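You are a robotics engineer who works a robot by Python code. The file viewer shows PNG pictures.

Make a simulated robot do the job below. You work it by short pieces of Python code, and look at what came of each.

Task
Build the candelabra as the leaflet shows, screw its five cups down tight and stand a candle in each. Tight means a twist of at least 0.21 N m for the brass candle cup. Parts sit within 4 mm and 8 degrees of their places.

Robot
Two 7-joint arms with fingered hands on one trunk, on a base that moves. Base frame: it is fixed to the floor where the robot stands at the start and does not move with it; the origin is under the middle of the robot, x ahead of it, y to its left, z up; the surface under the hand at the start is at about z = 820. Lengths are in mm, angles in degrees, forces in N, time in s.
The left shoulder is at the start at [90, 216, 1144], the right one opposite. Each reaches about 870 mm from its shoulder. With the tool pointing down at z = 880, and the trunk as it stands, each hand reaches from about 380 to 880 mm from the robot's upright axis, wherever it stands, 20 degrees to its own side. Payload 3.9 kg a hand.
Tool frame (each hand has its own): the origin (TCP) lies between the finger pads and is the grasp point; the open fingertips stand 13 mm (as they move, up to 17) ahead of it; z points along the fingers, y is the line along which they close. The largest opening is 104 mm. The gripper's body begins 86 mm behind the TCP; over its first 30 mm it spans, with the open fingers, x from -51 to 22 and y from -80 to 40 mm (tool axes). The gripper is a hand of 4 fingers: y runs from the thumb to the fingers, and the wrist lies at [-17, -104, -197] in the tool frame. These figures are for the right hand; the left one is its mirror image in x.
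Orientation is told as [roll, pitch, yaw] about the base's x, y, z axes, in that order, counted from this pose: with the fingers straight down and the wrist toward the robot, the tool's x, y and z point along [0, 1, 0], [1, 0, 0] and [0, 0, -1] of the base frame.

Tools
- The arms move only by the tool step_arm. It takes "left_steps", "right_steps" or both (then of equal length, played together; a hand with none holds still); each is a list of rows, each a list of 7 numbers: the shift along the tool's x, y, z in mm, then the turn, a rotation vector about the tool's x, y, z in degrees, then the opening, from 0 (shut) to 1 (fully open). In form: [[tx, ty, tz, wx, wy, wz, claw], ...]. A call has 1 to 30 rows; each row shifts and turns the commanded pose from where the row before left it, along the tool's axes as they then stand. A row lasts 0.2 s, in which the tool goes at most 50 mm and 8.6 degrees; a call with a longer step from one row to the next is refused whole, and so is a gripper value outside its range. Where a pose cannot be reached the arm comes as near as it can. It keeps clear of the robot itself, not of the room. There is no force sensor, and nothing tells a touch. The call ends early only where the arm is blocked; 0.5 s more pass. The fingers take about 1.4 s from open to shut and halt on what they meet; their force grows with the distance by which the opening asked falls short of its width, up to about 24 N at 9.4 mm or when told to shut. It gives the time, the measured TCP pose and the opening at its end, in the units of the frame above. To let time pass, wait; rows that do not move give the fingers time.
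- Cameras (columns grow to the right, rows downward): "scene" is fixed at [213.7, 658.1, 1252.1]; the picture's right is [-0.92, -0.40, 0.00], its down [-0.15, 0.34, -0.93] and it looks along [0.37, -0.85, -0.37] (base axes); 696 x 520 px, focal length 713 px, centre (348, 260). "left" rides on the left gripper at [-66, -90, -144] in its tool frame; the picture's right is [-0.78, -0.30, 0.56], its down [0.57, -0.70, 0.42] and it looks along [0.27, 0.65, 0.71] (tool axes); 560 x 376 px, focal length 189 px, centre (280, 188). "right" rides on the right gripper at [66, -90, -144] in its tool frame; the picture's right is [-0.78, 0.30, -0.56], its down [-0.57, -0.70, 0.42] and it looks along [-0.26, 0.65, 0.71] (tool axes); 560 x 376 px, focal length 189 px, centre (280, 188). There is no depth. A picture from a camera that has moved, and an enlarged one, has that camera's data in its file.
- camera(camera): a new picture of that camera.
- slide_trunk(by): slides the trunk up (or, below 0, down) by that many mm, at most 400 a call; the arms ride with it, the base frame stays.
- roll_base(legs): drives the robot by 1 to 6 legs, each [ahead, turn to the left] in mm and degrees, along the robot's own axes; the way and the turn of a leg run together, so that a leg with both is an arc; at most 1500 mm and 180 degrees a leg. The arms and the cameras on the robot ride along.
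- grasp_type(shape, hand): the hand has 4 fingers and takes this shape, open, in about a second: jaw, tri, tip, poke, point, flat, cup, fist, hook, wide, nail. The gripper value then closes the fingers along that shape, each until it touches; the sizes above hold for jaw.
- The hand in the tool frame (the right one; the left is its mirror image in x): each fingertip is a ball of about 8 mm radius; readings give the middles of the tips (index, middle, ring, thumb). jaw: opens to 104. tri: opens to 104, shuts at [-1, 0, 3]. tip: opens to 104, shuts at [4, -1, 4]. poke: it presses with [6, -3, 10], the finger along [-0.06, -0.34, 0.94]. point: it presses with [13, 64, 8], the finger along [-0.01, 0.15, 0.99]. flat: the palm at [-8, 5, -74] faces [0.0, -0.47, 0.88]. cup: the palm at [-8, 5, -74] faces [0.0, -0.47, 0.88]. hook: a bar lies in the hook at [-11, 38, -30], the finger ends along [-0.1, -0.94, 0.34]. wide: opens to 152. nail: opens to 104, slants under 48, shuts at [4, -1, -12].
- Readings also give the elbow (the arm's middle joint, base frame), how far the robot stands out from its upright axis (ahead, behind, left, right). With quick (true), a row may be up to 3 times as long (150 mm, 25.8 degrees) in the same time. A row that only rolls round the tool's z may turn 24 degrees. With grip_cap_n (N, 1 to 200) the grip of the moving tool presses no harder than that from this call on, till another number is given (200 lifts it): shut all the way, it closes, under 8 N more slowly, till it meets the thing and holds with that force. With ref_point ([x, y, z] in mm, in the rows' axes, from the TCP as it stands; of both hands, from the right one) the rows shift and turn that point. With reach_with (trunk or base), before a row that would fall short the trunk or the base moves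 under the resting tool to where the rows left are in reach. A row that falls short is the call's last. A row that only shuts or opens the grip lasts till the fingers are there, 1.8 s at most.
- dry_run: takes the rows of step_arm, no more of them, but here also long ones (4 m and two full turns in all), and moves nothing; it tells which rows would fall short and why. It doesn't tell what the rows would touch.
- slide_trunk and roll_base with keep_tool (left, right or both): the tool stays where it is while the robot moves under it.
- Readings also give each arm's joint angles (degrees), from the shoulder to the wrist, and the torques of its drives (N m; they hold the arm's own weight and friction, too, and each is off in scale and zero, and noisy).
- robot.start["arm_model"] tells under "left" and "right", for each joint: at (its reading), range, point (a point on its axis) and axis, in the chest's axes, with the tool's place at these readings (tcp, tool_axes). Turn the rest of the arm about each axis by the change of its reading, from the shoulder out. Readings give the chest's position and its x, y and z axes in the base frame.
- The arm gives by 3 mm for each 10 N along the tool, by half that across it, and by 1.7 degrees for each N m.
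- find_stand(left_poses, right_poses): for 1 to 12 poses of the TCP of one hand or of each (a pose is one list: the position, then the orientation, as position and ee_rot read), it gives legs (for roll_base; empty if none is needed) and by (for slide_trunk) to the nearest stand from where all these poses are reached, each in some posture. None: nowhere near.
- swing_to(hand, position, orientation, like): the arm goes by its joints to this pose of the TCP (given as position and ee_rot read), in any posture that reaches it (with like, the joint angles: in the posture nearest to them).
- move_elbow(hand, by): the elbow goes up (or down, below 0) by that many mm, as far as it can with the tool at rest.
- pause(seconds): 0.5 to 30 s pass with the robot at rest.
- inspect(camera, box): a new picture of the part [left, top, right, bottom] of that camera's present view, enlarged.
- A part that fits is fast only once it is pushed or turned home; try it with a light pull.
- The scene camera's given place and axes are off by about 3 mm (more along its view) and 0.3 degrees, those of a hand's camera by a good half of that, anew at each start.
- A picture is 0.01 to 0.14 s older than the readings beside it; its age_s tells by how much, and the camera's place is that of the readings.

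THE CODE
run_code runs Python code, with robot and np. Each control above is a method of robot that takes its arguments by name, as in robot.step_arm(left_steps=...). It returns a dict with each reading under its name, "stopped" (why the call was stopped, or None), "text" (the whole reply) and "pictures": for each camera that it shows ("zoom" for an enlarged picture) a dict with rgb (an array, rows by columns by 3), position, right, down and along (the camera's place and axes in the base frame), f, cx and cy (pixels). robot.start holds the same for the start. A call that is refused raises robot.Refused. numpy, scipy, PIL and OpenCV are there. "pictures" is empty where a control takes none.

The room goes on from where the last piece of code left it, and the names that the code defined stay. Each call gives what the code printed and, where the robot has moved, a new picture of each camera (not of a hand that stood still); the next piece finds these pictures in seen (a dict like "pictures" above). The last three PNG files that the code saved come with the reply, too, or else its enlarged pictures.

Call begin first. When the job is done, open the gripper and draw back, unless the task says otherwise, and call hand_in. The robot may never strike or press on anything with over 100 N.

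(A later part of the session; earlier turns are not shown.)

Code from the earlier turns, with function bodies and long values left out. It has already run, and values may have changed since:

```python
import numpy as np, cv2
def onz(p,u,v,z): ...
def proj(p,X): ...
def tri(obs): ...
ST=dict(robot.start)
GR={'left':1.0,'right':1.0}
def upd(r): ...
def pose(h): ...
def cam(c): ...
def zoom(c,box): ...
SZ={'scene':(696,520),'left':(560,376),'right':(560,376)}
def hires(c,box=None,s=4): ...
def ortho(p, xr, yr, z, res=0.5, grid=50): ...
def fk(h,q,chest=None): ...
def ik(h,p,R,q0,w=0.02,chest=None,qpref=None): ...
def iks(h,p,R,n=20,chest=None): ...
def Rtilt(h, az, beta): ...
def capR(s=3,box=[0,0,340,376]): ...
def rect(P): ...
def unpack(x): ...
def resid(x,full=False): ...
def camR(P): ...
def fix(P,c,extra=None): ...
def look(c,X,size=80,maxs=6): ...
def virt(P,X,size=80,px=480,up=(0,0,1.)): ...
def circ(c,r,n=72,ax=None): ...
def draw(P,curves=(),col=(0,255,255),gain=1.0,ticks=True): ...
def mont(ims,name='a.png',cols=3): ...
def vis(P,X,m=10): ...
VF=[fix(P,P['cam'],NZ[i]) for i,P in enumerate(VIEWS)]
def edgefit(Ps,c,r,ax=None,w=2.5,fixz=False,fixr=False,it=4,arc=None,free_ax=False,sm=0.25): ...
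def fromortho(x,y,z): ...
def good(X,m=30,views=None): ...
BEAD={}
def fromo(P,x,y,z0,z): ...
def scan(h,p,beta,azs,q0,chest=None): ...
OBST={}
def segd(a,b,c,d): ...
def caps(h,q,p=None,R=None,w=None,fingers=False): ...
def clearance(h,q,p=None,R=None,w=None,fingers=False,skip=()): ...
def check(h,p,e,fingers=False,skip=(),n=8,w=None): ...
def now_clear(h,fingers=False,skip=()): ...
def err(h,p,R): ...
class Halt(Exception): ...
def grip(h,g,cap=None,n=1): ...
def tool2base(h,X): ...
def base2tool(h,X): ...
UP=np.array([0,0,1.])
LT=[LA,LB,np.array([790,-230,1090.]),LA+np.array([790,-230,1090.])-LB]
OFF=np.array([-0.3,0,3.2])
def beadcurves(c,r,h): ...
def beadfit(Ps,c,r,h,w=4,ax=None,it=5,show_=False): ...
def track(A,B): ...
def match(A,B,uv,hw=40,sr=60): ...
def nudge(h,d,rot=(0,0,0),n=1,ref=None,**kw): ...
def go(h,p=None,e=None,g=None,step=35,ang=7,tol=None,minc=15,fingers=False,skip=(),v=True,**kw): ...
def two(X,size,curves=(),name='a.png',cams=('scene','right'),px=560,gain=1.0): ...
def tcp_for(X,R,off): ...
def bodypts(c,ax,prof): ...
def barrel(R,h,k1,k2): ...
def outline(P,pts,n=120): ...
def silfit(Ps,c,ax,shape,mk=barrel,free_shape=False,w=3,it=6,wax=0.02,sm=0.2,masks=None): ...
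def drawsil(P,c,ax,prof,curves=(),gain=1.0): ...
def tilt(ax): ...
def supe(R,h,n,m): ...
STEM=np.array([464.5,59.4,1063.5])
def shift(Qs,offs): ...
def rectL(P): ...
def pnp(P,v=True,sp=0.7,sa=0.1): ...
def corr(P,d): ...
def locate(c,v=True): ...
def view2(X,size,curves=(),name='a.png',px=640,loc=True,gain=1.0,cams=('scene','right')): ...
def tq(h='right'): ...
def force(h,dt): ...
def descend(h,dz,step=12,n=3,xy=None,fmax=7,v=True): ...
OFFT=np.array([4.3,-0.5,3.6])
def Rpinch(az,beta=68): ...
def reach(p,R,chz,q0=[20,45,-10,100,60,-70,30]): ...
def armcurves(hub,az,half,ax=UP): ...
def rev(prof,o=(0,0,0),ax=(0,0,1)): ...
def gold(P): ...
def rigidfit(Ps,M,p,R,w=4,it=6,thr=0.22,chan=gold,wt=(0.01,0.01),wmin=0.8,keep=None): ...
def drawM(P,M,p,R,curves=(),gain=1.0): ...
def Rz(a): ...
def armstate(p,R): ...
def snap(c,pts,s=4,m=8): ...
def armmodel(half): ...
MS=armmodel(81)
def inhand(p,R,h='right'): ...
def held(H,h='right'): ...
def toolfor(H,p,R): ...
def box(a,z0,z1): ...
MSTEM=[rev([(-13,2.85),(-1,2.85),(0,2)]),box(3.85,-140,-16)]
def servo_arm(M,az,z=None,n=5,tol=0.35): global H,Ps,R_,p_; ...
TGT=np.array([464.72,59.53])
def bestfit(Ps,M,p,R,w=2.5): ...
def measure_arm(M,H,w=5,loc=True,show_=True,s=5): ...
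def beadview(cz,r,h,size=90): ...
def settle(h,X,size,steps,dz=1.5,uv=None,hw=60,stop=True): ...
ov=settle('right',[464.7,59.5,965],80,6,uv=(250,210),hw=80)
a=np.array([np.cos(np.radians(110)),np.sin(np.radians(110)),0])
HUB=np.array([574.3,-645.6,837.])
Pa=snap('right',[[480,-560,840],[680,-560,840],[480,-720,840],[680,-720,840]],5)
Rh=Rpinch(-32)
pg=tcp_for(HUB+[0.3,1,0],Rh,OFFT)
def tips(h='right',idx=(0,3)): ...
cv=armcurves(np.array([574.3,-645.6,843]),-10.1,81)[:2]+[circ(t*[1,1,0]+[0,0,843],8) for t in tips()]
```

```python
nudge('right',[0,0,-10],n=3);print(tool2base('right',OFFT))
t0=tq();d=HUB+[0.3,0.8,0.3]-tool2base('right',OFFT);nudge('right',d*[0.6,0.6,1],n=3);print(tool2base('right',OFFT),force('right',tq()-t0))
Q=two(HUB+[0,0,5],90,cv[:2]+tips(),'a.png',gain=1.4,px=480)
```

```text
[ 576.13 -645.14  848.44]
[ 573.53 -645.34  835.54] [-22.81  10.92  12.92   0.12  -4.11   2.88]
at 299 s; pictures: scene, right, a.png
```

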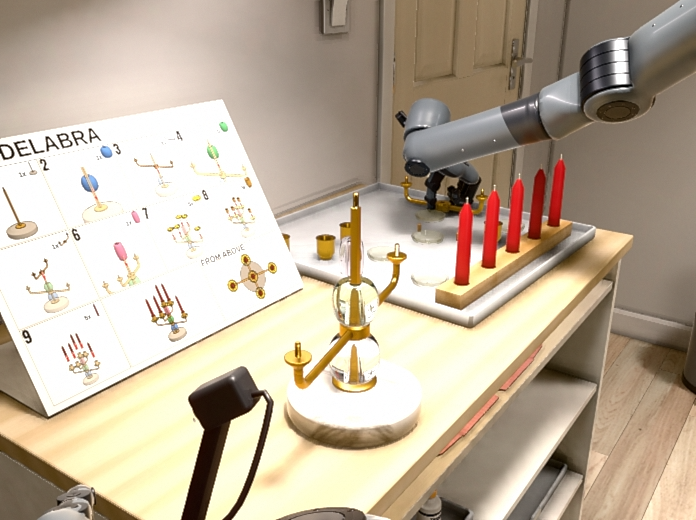

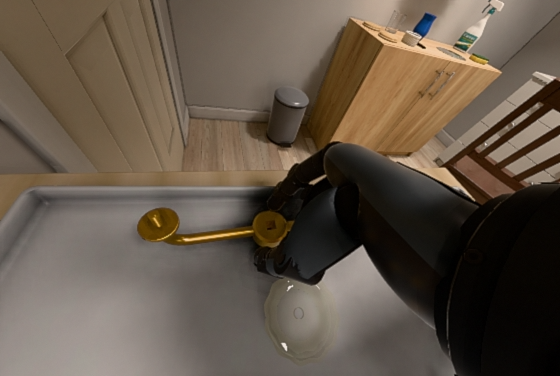

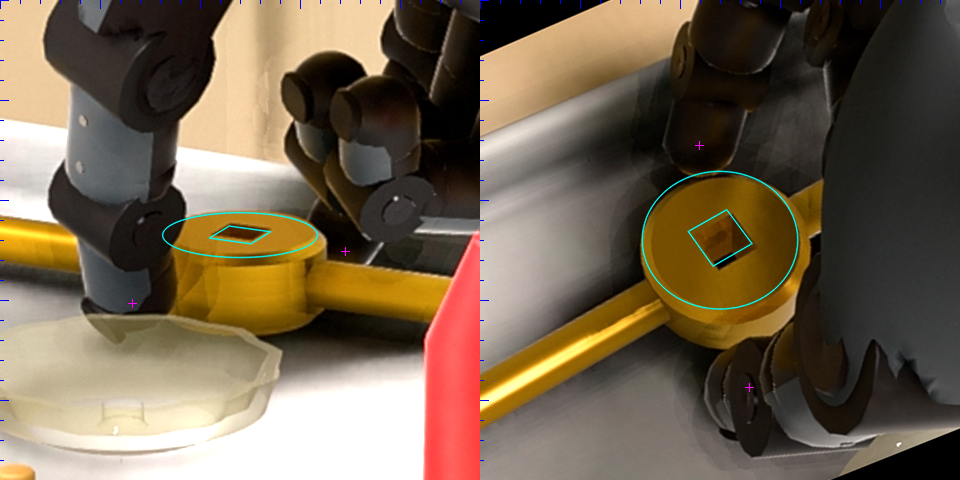

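```python
t1=tq();nudge('right',[0.5,0,1.8]);print(tool2base('right',OFFT),t0,t1,tq())
grip('right',0,cap=7);grip('right',0,cap=15,n=3)
Q=two(HUB+[0,0,5],90,cv[:2]+tips(),'a.png',gain=1.4,px=480)
nudge('right',[0,2,8],n=4);nudge('right',[0,3,25],n=5);upd(robot.pause(seconds=1));print(ST['right_grip_width'],ST['right_fingertips'])
p_=tool2base('right',OFFT)+[0,0,6];R_=Rz(-6)
allp=np.concatenate(MS)[::20]
Ps=[snap('scene',allp@R_.T+p_,5,12),snap('right',allp@R_.T+p_,4,25)]
res_=[rigidfit(Ps,MS,p_,Rz(az),w=5,it=9) for az in [-14,-10,-6,-2,2]];p_,R_,q_=max(res_,key=lambda a:a[2][0]*(1-a[2][1]));print(armstate(p_,R_),q_)
mont([drawM(virt(P,p_,200,600),MS,p_,R_,gain=1.2) for P in Ps],'b.png')
```

```text
[ 574.33 -645.65  838.64] [13.94 12.04  5.16  3.73 -1.17 -0.24  0.12] [14.45 10.98  4.32  2.91 -1.06 -0.18  0.13] [13.69 12.02  5.    3.33 -1.05 -0.27  0.03]
width 23.4 [[7.5, 18.2, 3.8], [-10.8, -3.1, -49.4], [-29.2, -7.1, -58.3], [0.2, -21.6, 2.8]]
width 22.4 [[7.8, 17.0, 3.9], [-11.6, -2.3, -55.5], [-30.5, -3.7, -63.4], [-0.1, -20.6, 3.2]]
21.5 [[8.2, 15.9, 3.7], [-10.9, -3.5, -57.5], [-29.3, -3.3, -63.9], [-0.6, -19.5, 2.1]]
hub [ 573.79 -638.42  875.28] az -14.1 tilt [-1.48  0.14] (469, 0.2)
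at 306 s; pictures: scene, right, a.png, b.png
```

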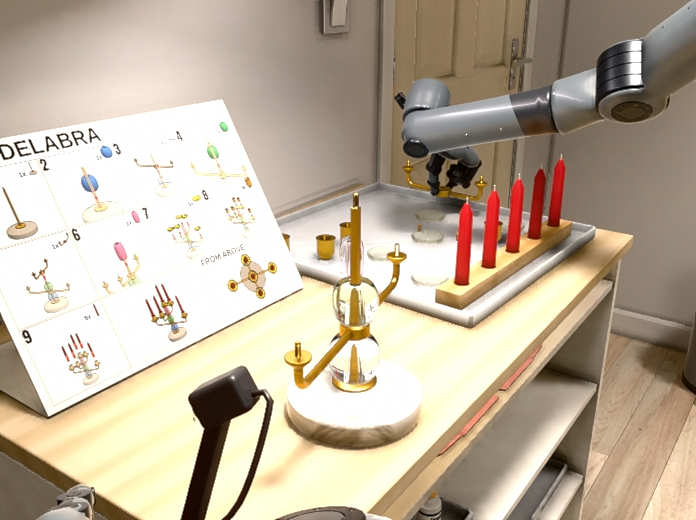

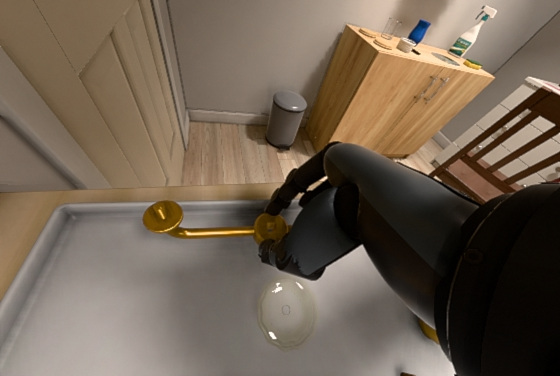

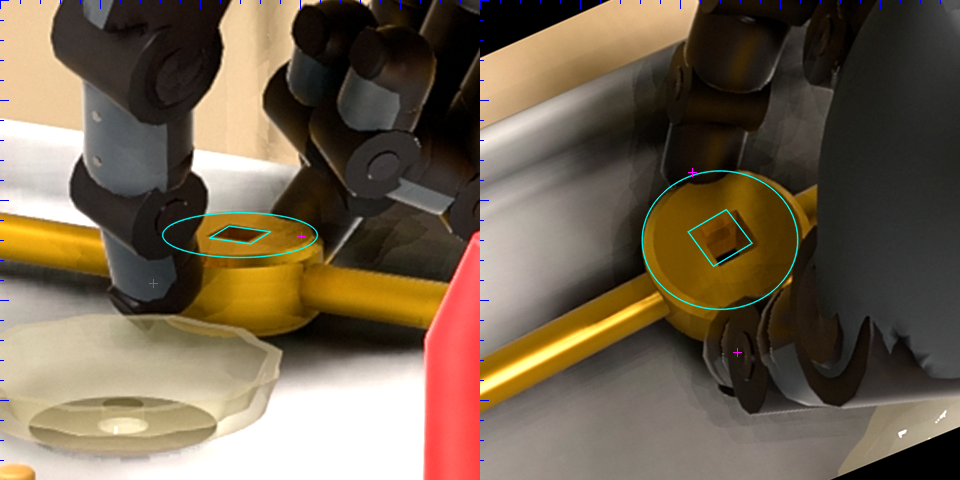

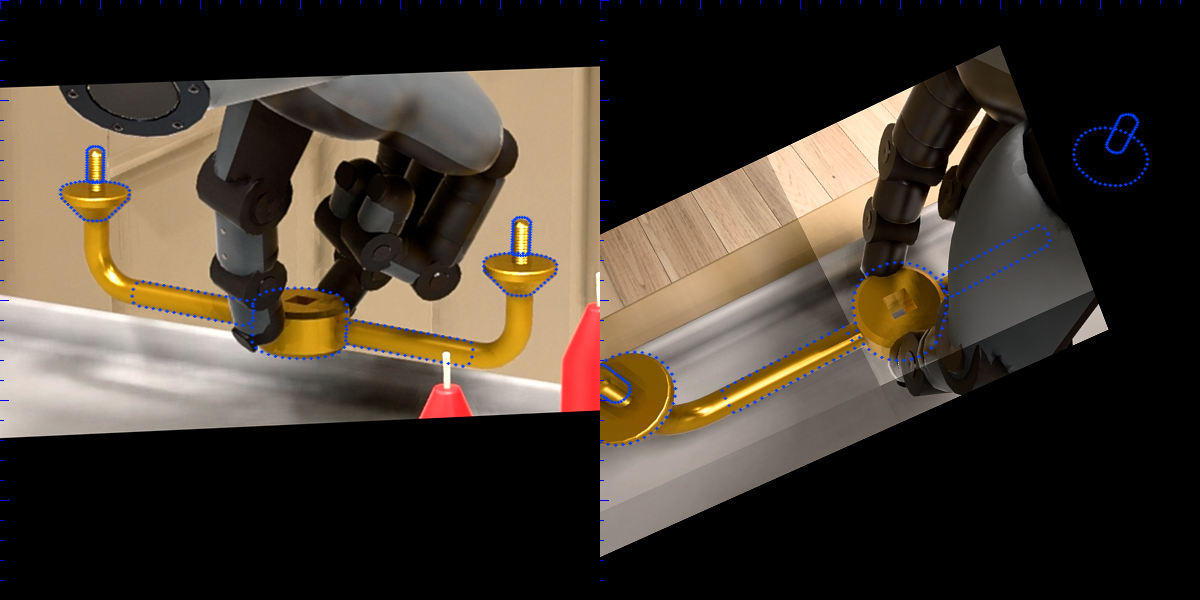

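```python
H=inhand(p_,R_)
go('right',*toolfor(H,[570,-600,1060],Rz(0)),step=18,ang=3)
go('right',*toolfor(H,[560,-400,1120],Rz(85)),step=18,ang=3.5)
go('right',*toolfor(H,[520,-150,1130],Rz(150)),step=18,ang=3.5)
go('right',*toolfor(H,[466,55,1100],Rz(177)),step=18,ang=3)
upd(robot.pause(seconds=1));print(ST['right_grip_width'],ST['right_fingertips'])
p_,R_,Ps=measure_arm(MS,H,w=4)
```

```text
right [ 566.2 -599.4 1059. ] err [ 0.6 -1.  -2.7] [ 0.1  0.2 -0.1] w 20.9 q [  24   57  -12   84   18 -105  125] clear 162 fore cand3
right [ 557.8 -403.8 1116.3] err [2.3 0.6 0. ] [ 0.1  0.1 -0.3] w 20.8 q [  2  66   6 121  50 -75  66] clear 224 wrist cand2
right [ 524.  -150.  1126.1] err [-1.  -1.3  0.2] [-0.2 -0.  -0.1] w 20.8 q [ 28  58 -15 123  80 -75  25] clear 184 upper cand3
right [ 470.9   55.7 1097.2] err [-1.7 -0.5 -0.9] [0.3 0.1 0.2] w 21.1 q [ 47  36 -40 117  75 -76  21] clear 84 palm stem
21.1 [[8.2, 15.9, 3.7], [-10.9, -3.5, -57.5], [-29.3, -3.3, -63.9], [0.2, -19.8, 2.0]]
hub [ 465.58   57.33 1099.  ] az 170.9 tilt [ 0.4  -0.55] (430, 0.11)
at 322 s; pictures: scene, right, a.png
```

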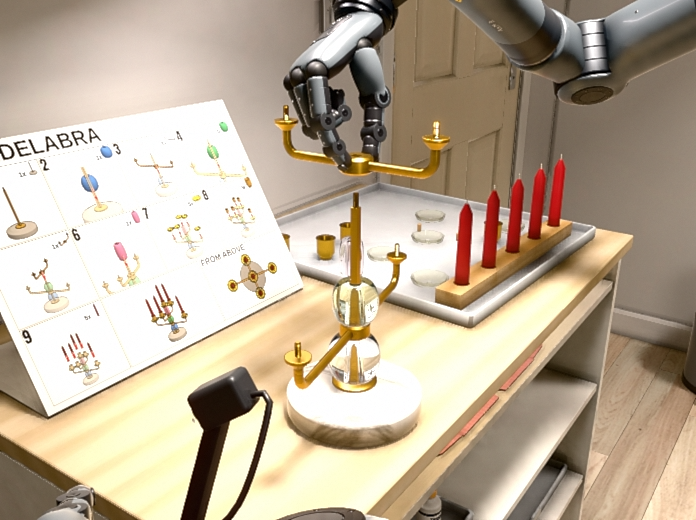

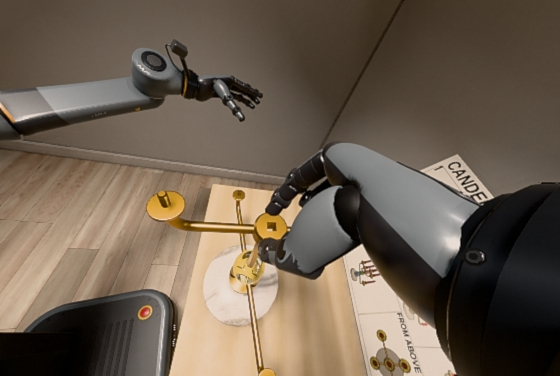

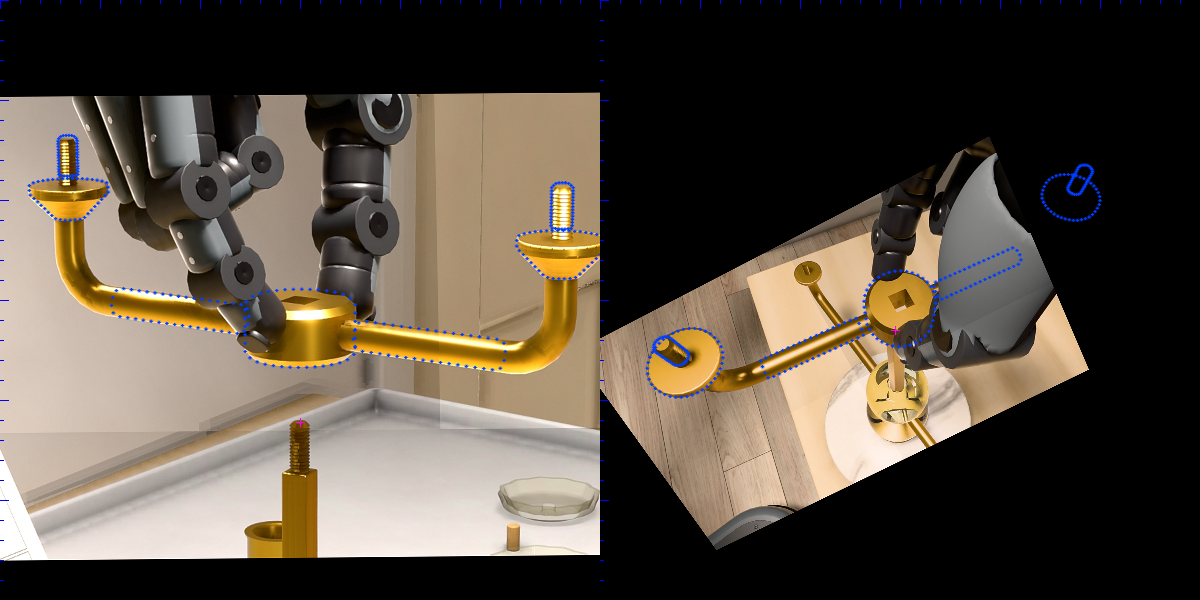

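```python
def capture(c,pts,s=3,margin=6):
    b=cam(c); W,H_=SZ[c]
    pts=np.array(pts,float); pts=np.array([pts[0]*(1-a)*(1-b_)+pts[1]*a*(1-b_)+pts[2]*a*b_+pts[3]*(1-a)*b_ for a in np.linspace(0,1,12) for b_ in np.linspace(0,1,12)])
    pts=pts[((pts-b['position'])@b['along'])>20];uv=proj(b,pts);uv=uv[(uv[:,0]>-15)&(uv[:,0]<W+15)&(uv[:,1]>-15)&(uv[:,1]<H_+15)]
    if len(uv)<4: return None
    box=[max(0,uv[:,0].min()-margin),max(0,uv[:,1].min()-margin),min(W,uv[:,0].max()+margin),min(H_,uv[:,1].max()+margin)]
    if box[2]-box[0]<8 or box[3]-box[1]<8: return None
    P=hires(c,box,s); P['cam']=c
    return P
def locate(c,v=True):
    P=capture(c,LT,3)
    return np.zeros(6) if P is None else pnp(fix(P,c),v)
H=inhand(p_,R_)
go('right',*toolfor(H,[464.7,59.5,1063.5+16+5],Rz(177)),step=8,ang=2)
locate('right')
p_,R_,Ps=measure_arm(MS,H,w=2.5)
servo_arm(MS,177,tol=0.4,n=4)
ps,Rs_,q_=rigidfit(Ps,MSTEM,STEM,Rz(87),w=1.5,it=5,wt=(0.01,10),thr=0.15);print('stem',armstate(ps,Rs_),q_)
mont([draw(virt(P,p_-[0,0,12],60,500),[STEM,np.array([STEM,STEM-[0,0,100]])]) for P in Ps],'c.png')
```

```text
right [ 470.    58.2 1081.1] err [0.3 0.2 1.6] [-0.2 -0.4  0.1] w 21.1 q [ 48  35 -41 114  78 -76  13] clear 69 palm stem
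pnp 32 [-0.6  -0.63 -0.68 -0.06  0.04 -0.11] res 0.03 sd [0.21 0.48 0.27 0.04 0.04 0.04]
hub [ 465.4    60.49 1084.3 ] az 177.0 tilt [0.38 0.36] (433, 0.14)
  off [-0.57 -0.86  0.  ] [ 0.36 -0.38  0.02]
hub [ 465.06   58.59 1083.32] az 177.2 tilt [0.25 0.54] (434, 0.15)
  off [-0.27  1.09  0.  ] [ 0.54 -0.25 -0.22]
hub [ 465.24   59.14 1083.43] az 177.1 tilt [0.24 0.04] (428, 0.14)
  off [-0.45  0.4   0.  ] [ 0.04 -0.24 -0.06]
hub [ 465.25   59.27 1083.54] az 177.0 tilt [-0.09  0.31] (434, 0.14)
  off [-0.56  0.34  0.  ] [ 0.31  0.09 -0.04]
hub [ 464.4    59.82 1083.65] az 177.1 tilt [-0.18  0.34] (429, 0.15)
stem hub [ 464.47   60.45 1063.86] az 87.0 tilt [-0.01  0.  ] (78, 0.25)
at 324 s; pictures: scene, right, a.png, c.png
```

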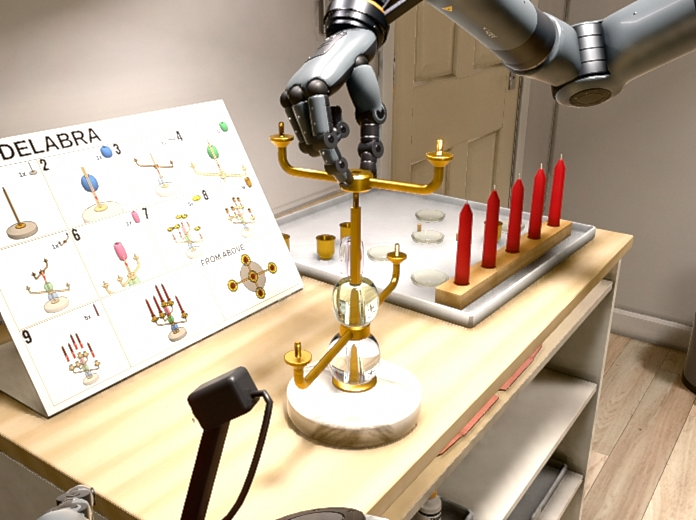

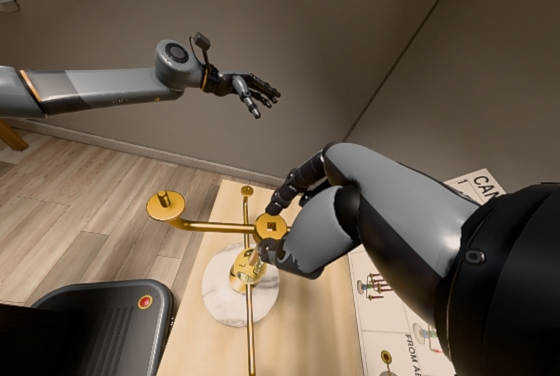

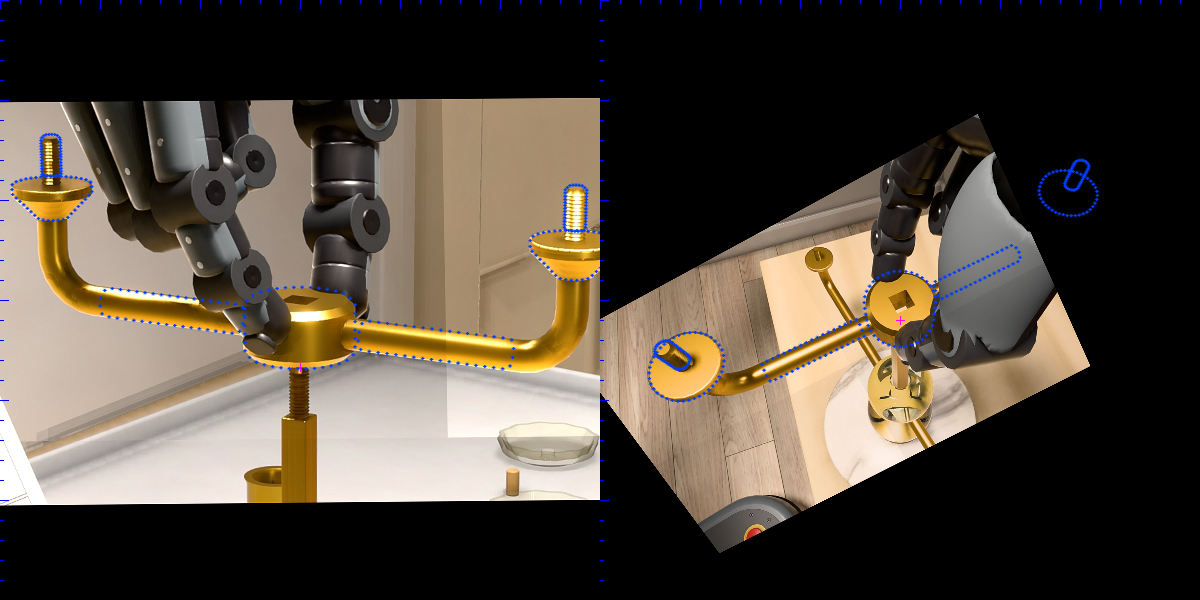

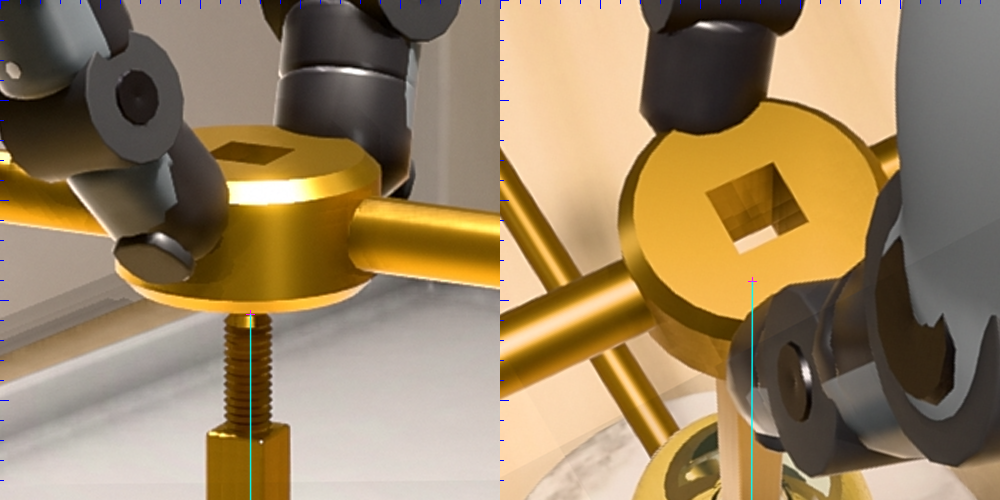

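```python
H=inhand(p_,R_)
nudge('right',[0.1,0,-8],n=4);p_,R_,Ps=measure_arm(MS,H,w=2.5,show_=False)
H=inhand(p_,R_)
nudge('right',np.r_[0.7*(TGT-p_[:2]),-(p_[2]-1066)],n=4);p_,R_,Ps=measure_arm(MS,H,w=2.5,show_=False)
servo_arm(MS,177,tol=0.35,n=3)
def sq(p,R,a): return np.array([p+a*(i*R[:,0]+j*R[:,1]) for i,j in [(1,1),(1,-1),(-1,-1),(-1,1),(1,1)]])
mont([draw(virt(P,p_-[0,0,8],50,500),[STEM,p_,sq(p_,R_,4.3)]) for P in Ps],'c.png')
```

```text
hub [ 464.76   60.26 1074.63] az 178.7 tilt [-0.67  0.02] (440, 0.12)
hub [ 464.81   59.55 1066.99] az 178.8 tilt [-0.7   0.19] (443, 0.11)
  off [-0.29  0.03  0.  ] [ 0.2   0.69 -1.78]
hub [ 464.22   59.71 1066.53] az 177.5 tilt [-0.23 -0.25] (440, 0.15)
  off [ 0.44 -0.25  0.  ] [-0.25  0.23 -0.52]
hub [ 464.44   59.75 1066.34] az 177.4 tilt [-0.18 -0.13] (446, 0.11)
  off [ 0.23 -0.26  0.  ] [-0.13  0.18 -0.4 ]
at 328 s; pictures: scene, right, a.png, c.png
```

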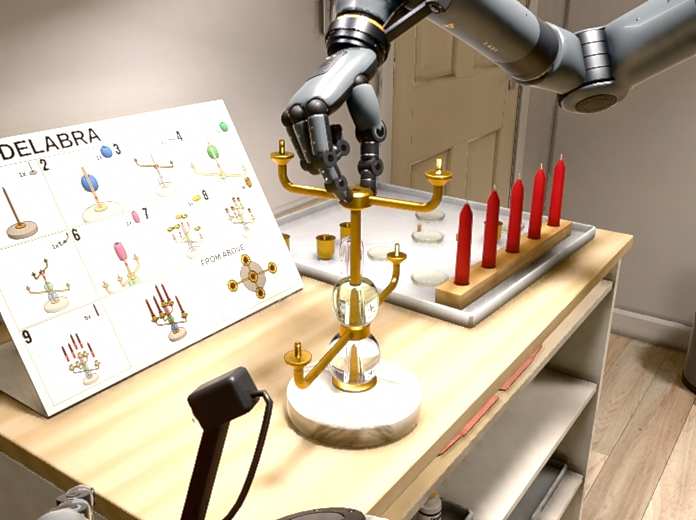

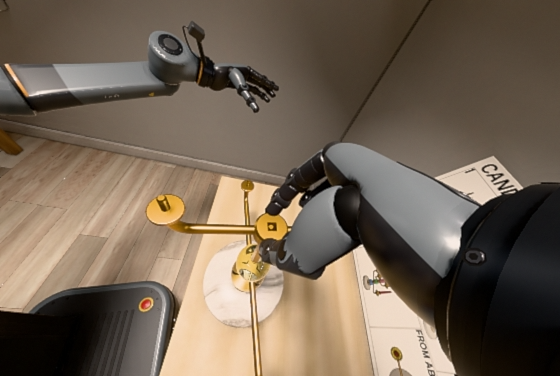

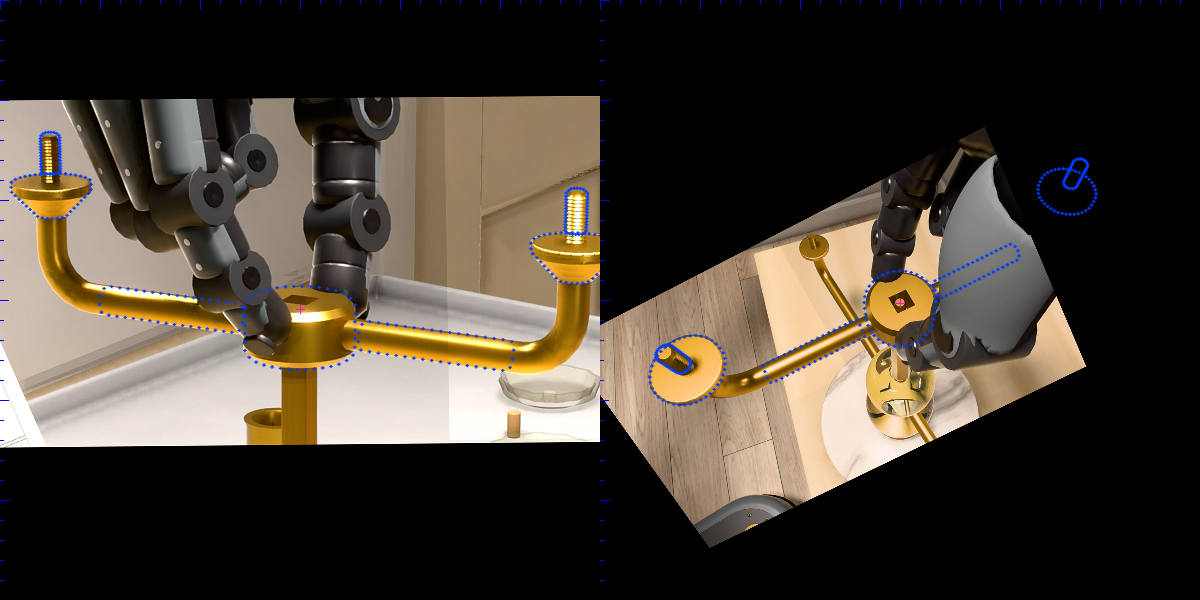

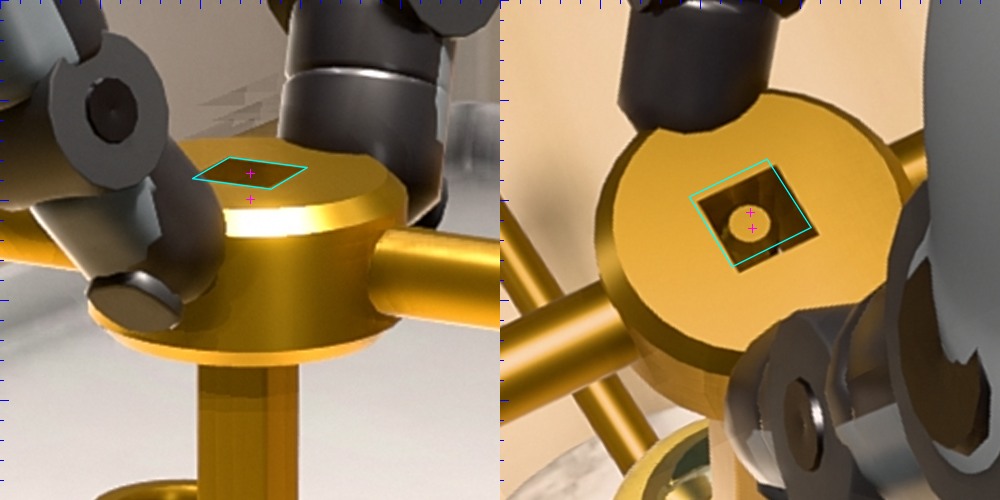

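```python
Qs=[virt(P,p_-[0,0,8],50,500) for P in Ps]
hole,e1=tri([(Qs[0],250,173),(Qs[1],257.5,218.3)]);stud=onz(Qs[1],249.5,223,1063.4)
print(hole,e1,stud,Qs[1]['right'])
A_=np.array([Qs[1]['right'][:2],np.cross(UP,Qs[1]['right'])[:2],Qs[0]['right'][:2]])
hz=onz(Qs[1],257.5,218.3,p_[2]);b_=np.r_[A_[:2]@(stud-hz)[:2],-0.15];d=np.linalg.lstsq(A_,b_,rcond=None)[0];print(b_,d)
H=inhand(p_,R_)
nudge('right',np.r_[d*0.85,0])
p_,R_,Ps=measure_arm(MS,H,w=2.5,show_=False)
mont([draw(virt(P,p_-[0,0,8],50,500),[STEM,p_,sq(p_,R_,4.3)]) for P in Ps],'c.png')
```

```text
[ 464.78   58.92 1066.09] [0.01 0.01] [ 464.6   60.1 1063.4] [ 0.85 -0.52  0.  ]
[-0.77  1.05 -0.15] [-0.22  1.25]
hub [ 464.02   61.29 1066.68] az 176.0 tilt [0.42 0.03] (434, 0.11)
at 328 s; pictures: scene, c.png
```

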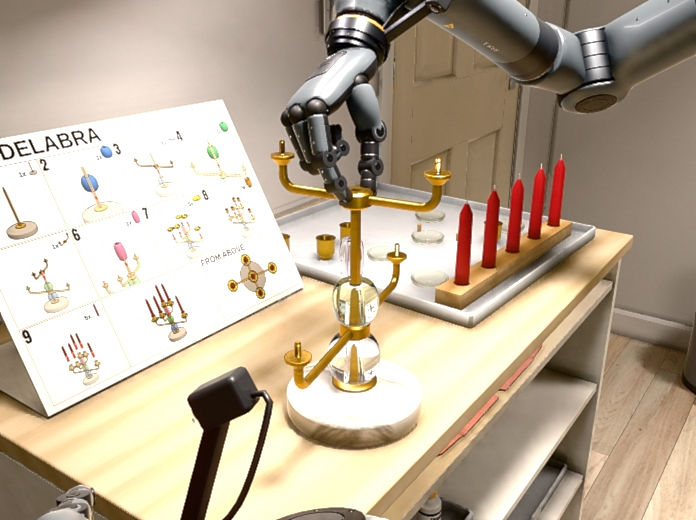

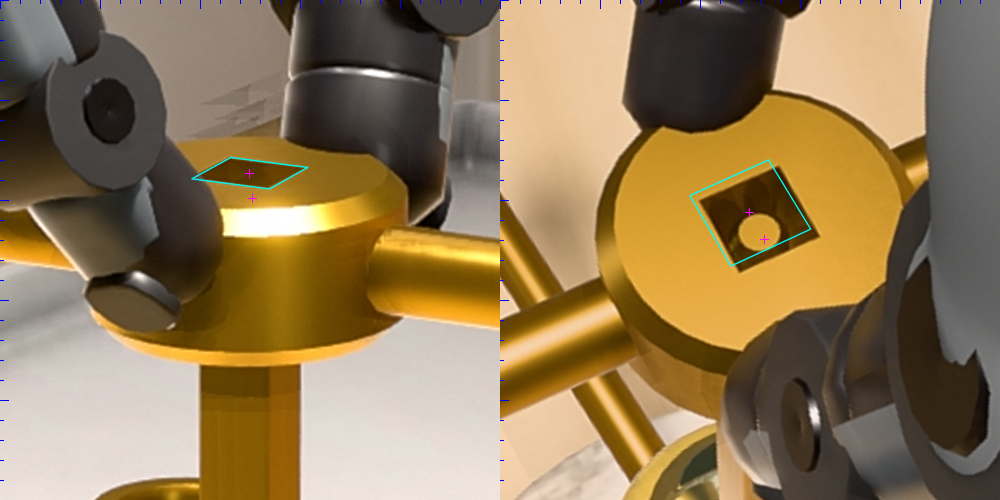

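```python
H=inhand(p_,R_)
ov=settle('right',p_-[0,0,8],60,6,dz=1.5,uv=(330,260),hw=60)
p_,R_,Ps=measure_arm(MS,H,w=2.5,show_=False)
mont([draw(virt(P,p_-[0,0,8],50,500),[STEM]) for P in Ps],'c.png')
```

```text
cmd 1.5 sunk 0.84 side 0.20 q 0.99 [469.1, 58.9, 1063.5] [-1.5 -4.   1.3]
cmd 3.0 sunk 3.14 side 0.04 q 1.00 [469.2, 59.4, 1061.7] [-1.8 -3.3  0.6]
cmd 4.5 sunk 3.78 side -0.14 q 0.99 [470.0, 57.4, 1060.4] [-1.  -0.7  0.5]
cmd 6.0 sunk 5.76 side 0.42 q 0.99 [468.2, 57.7, 1058.4] [-2.1 -2.2  0.3]
cmd 7.5 sunk 7.60 side 0.01 q 0.99 [469.1, 59.0, 1056.0] [-1.9 -3.4  0.7]
cmd 9.0 sunk 8.68 side -0.17 q 0.99 [468.3, 58.1, 1055.9] [-2.1 -3.4  0.7]
hub [ 464.46   60.27 1057.78] az 175.4 tilt [0.41 0.07] (429, 0.11)
at 331 s; pictures: scene, right, c.png
```

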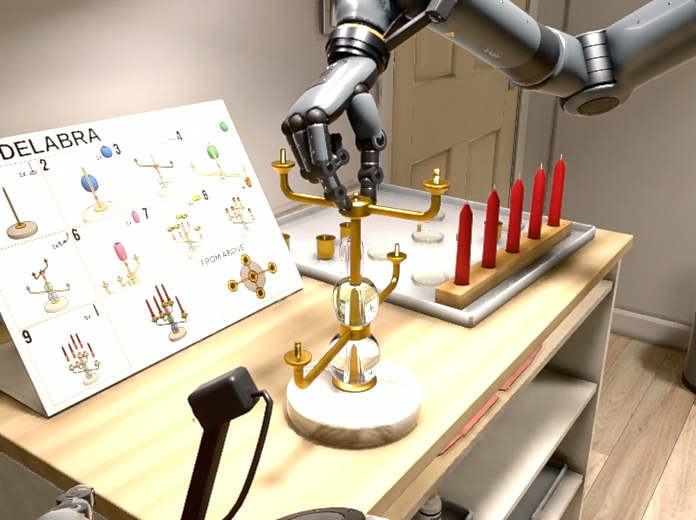

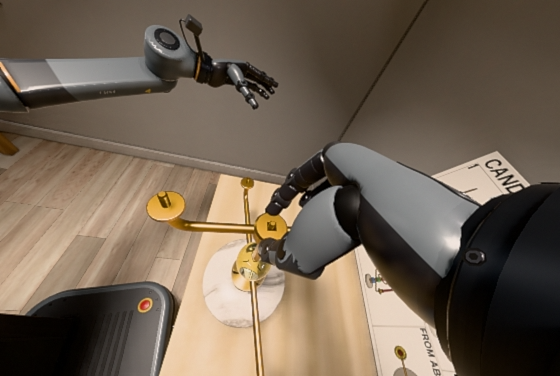

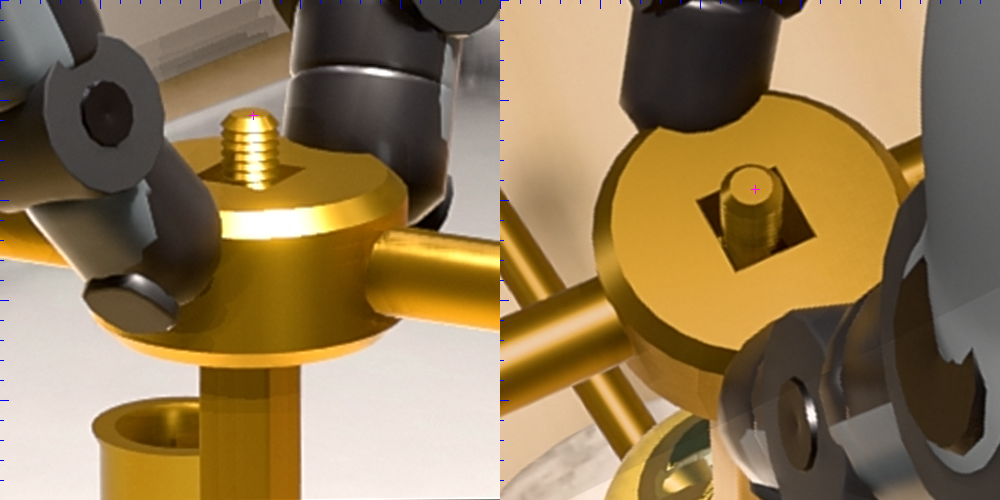

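```python
XY=np.array([469.0,58.3])
nudge('right',[0,0,0],[0,0,1.5],ref=p_)
ok=descend('right',65,step=11,n=3,xy=XY,fmax=6)
assert ok
ov=settle('right',[464.7,59.5,985],60,7,dz=1.5,uv=(330,260),hw=60)
p_,R_,Ps=measure_arm(MS,H,w=2.5)
```

```text
[ 468.8   57.5 1044.9] [ 1.4 -0.   1.1] 127 upper cand2
[ 468.8   58.1 1033.8] [0.1 0.3 0. ] 125 upper cand2
[ 469.3   58.  1022.2] [1.4 2.8 0.6] 124 upper cand2
[ 469.2   58.2 1011.9] [ 1.5 -2.1 -1.1] 123 upper cand2
[469.6  59.  999.9] [1.1 0.4 0.1] 114 wrist L-1
[468.4  59.8 989.6] [-3.1 -3.1  0.4] 105 wrist L-1
cmd 1.5 sunk 1.33 side -0.41 q 0.99 [469.2, 58.3, 987.9] [2.7 1.2 1.3]
cmd 3.0 sunk 2.26 side -0.45 q 0.99 [470.1, 60.7, 986.7] [1.8 1.1 1.1]
cmd 4.5 sunk 3.13 side -0.47 q 0.99 [469.0, 59.1, 984.7] [2.3 2.3 0.3]
cmd 6.0 sunk 4.47 side -0.30 q 0.98 [468.7, 59.5, 984.5] [5.3 4.6 0.9]
cmd 7.5 sunk 4.52 side -0.10 q 0.99 [468.9, 59.2, 984.2] [1.5 4.1 2.5]
hub [463.98  61.02 987.87] az 176.9 tilt [-0.3   0.71] (400, 0.15)
at 339 s; pictures: scene, right, a.png
```

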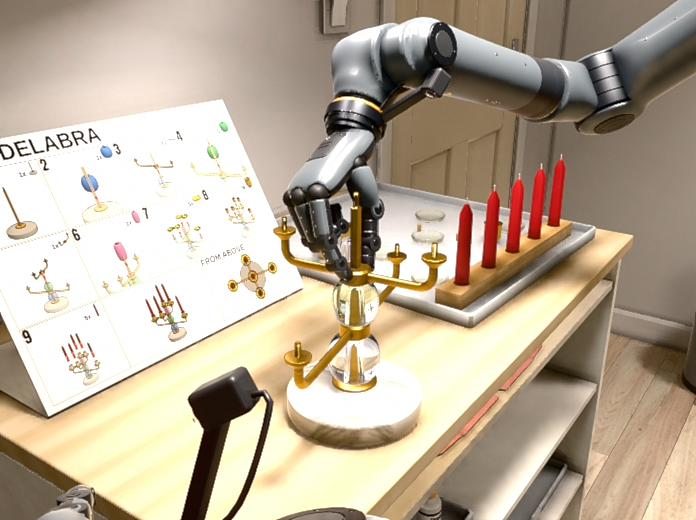

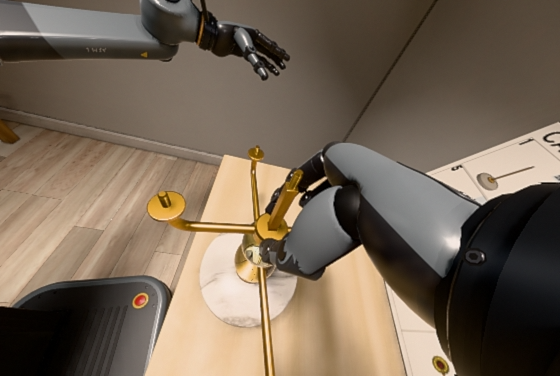

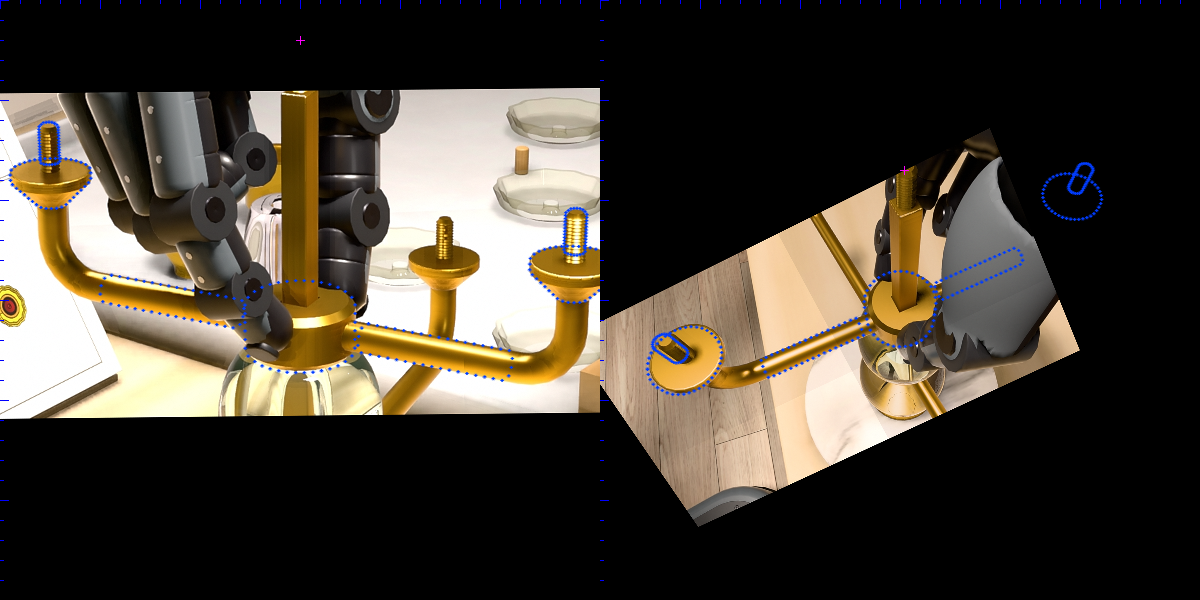

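```python
nudge('right',[0,0,ov-0.7]);grip('right',0.33);grip('right',0.5)
go('right',pose('right')[0]+[6,-2,55],step=12,skip=('stem',))
go('right',pose('right')[0]+[10,-10,80],skip=('stem',))
p_,R_,Ps=measure_arm(MS,inhand([464.7,59.5,987.8],Rz(177)),w=2.5);ARMS=(p_,R_)
for s_ in(1,-1): OBST['S%d'%s_]=(p_+s_*81*R_[:,0]-[0,0,8],p_+s_*81*R_[:,0]+[0,0,32],12)
OBST['barS']=(p_+81*R_[:,0]-[0,0,8],p_-81*R_[:,0]-[0,0,8],5)
upd(robot.grasp_type(shape='tri',hand='right'));GR['right']=1
Rp=Rtilt('right',90,90);BEAD['pink']=np.array([604.4,-261.2,858.5])
pg=tcp_for(BEAD['pink']+[0,0,3],Rp,OFF)
go('right',pg+[-20,0,250],Rp,g=0.55,fingers=True)
go('right',pg+[0,0,50],Rp,step=25,tol=0.9,fingers=True)
Q=two(BEAD['pink']+[0,0,15],130,beadcurves(BEAD['pink'],18.5,60)+[tool2base('right',OFF)-[0,0,50]],'b.png')
```

```text
width 35.0 [[9.0, 23.9, 3.6], [-11.9, -3.1, -45.6], [-29.5, -7.3, -54.8], [0.2, -26.5, 2.9]]
width 50.2 [[9.4, 33.2, 4.1], [-11.9, -3.1, -45.6], [-30.1, -7.3, -53.4], [0.3, -34.8, 2.9]]
right [ 473.8   57.6 1039.1] err [ 1.4 -0.5  0.3] [0. 0. 0.] w 50.4 q [ 44  34 -44 112  75 -73  10] clear 126 upper cand1
right [ 484.    46.5 1120.3] err [-0.2  1.1 -1.2] [ 0.1 -0.  -0. ] w 50.4 q [ 51  36 -37 112  82 -80  13] clear 144 upper cand1
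hub [464.48  60.1  987.63] az 175.6 tilt [-0.32  0.41] (450, 0.15)
right [ 584.9 -258.9 1115.6] err [-0.5 -2.  -0.9] [ 0.1 -0.   0.1] w 56.8 q [ 31  66 -25 121  50 -80  48] clear 149 index leaf11
right [ 604.1 -260.4  914.4] err [ 0.3 -0.5  0.3] [ 0.2 -0.1 -0.1] w 56.8 q [ 22  54 -40 104  28 -59  49] clear 55 index leaf11
at 351 s; pictures: scene, right, a.png, b.png
```

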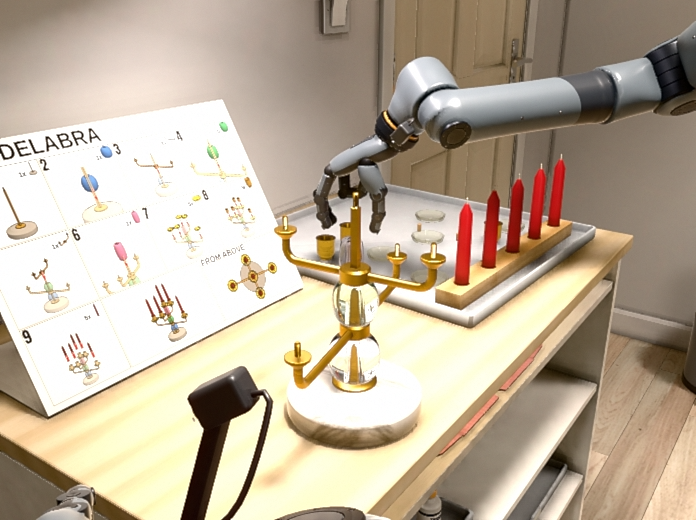

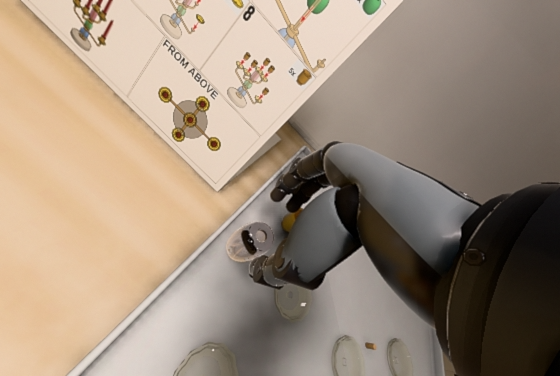

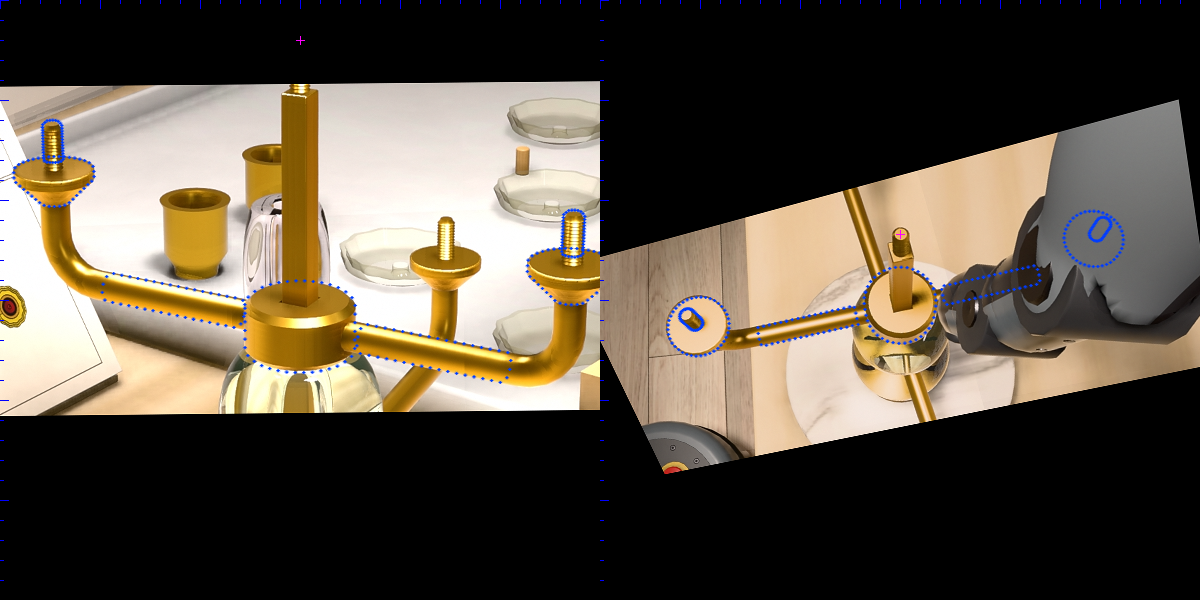

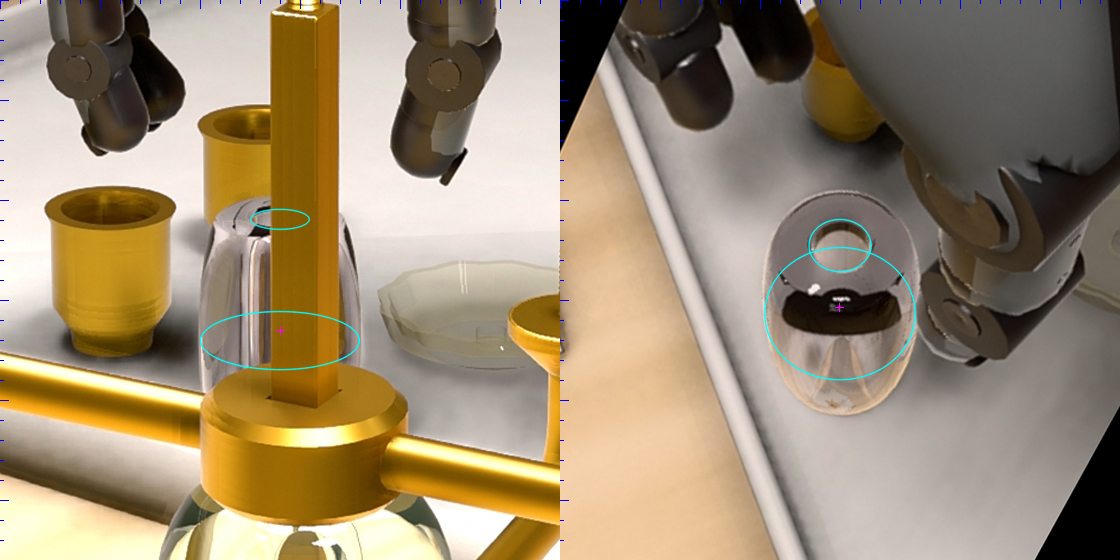

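```python
go('right',pg,Rp,step=12,tol=0.8,fingers=True,minc=10)
grip('right',0.42,cap=6);grip('right',0,cap=6);grip('right',0,cap=12,n=2)
go('right',pose('right')[0]+[0,0,30],step=8,fingers=True,minc=5)
c_=tool2base('right',OFF)-[0,0,3]
Q=two(c_,100,beadcurves(c_,18.5,60)+[c_],'b.png',px=450)
go('right',pose('right')[0]+[-20,0,230],fingers=True,minc=10)
Rs=Rtilt('right',112,90);HB=OFF+[-0.5,-0.5,3.5]
go('right',tcp_for([480,0,1125],Rs,HB),Rs,step=30)
go('right',tcp_for([464.7,59.5,1063.5+30.5+6],Rs,HB),Rs,step=12,tol=1)
def beadview(cz,r,h,size=90):
    cc=np.array([464.7,59.5,cz])
    cv=[circ(cc,r),circ(cc+[0,0,h/2-0.5],7),circ([464.7,59.5,987.7],14.4),np.array([[464.7,59.5,980],[464.7,59.5,cz+50]])]
    return view2(cc-[0,0,14],size,cv,px=700)
Q=beadview(1100,18.5,61,105)
```

```text
right [ 604.  -260.8  865.5] err [ 0.4 -0.1 -0.8] [ 0.2 -0.  -0. ] w 56.8 q [ 20  50 -42  98  24 -53  49] clear 43 index leaf11
width 43.6 [[8.8, 29.0, 4.2], [-11.2, 29.0, 4.6], [-30.0, -7.2, -53.9], [1.0, -30.2, 2.6]]
width 29.7 [[8.6, 22.3, 4.6], [-11.1, 19.9, 4.3], [-30.0, -7.2, -53.9], [0.4, -27.4, 3.2]]
width 27.1 [[9.0, 22.3, 4.4], [-11.3, 18.9, 3.9], [-29.8, -6.1, -61.8], [-0.8, -24.9, 3.3]]
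right [ 605.8 -261.7  896.1] err [-1.8  1.  -0.4] [ 0.1 -0.1 -0. ] w 27.6 q [ 21  52 -40 102  26 -57  49] clear 60 index leaf11
right [ 587.5 -261.4 1126.9] err [-1.7 -0.3 -0.8] [0. 0. 0.] w 27.3 q [ 33  67 -24 121  52 -81  48] clear 165 index leaf11
right [ 475.9   -0.8 1130.5] err [4.3 1.7 1.2] [-0.2 -0.2  0. ] w 27.3 q [ 52  43 -49 134  42 -94  61] clear 132 palm stem
right [ 465.2   60.1 1106.9] err [-0.3  0.3 -0.2] [-0.2 -0.3  0. ] w 27.3 q [ 56  33 -58 128  36 -96  67] clear 93 palm stem
pnp 56 [-0.34 -0.23  1.03 -0.06  0.07 -0.03] res 0.02 sd [0.19 0.28 0.25 0.02 0.03 0.03]
at 364 s; pictures: scene, right, b.png, a.png
```

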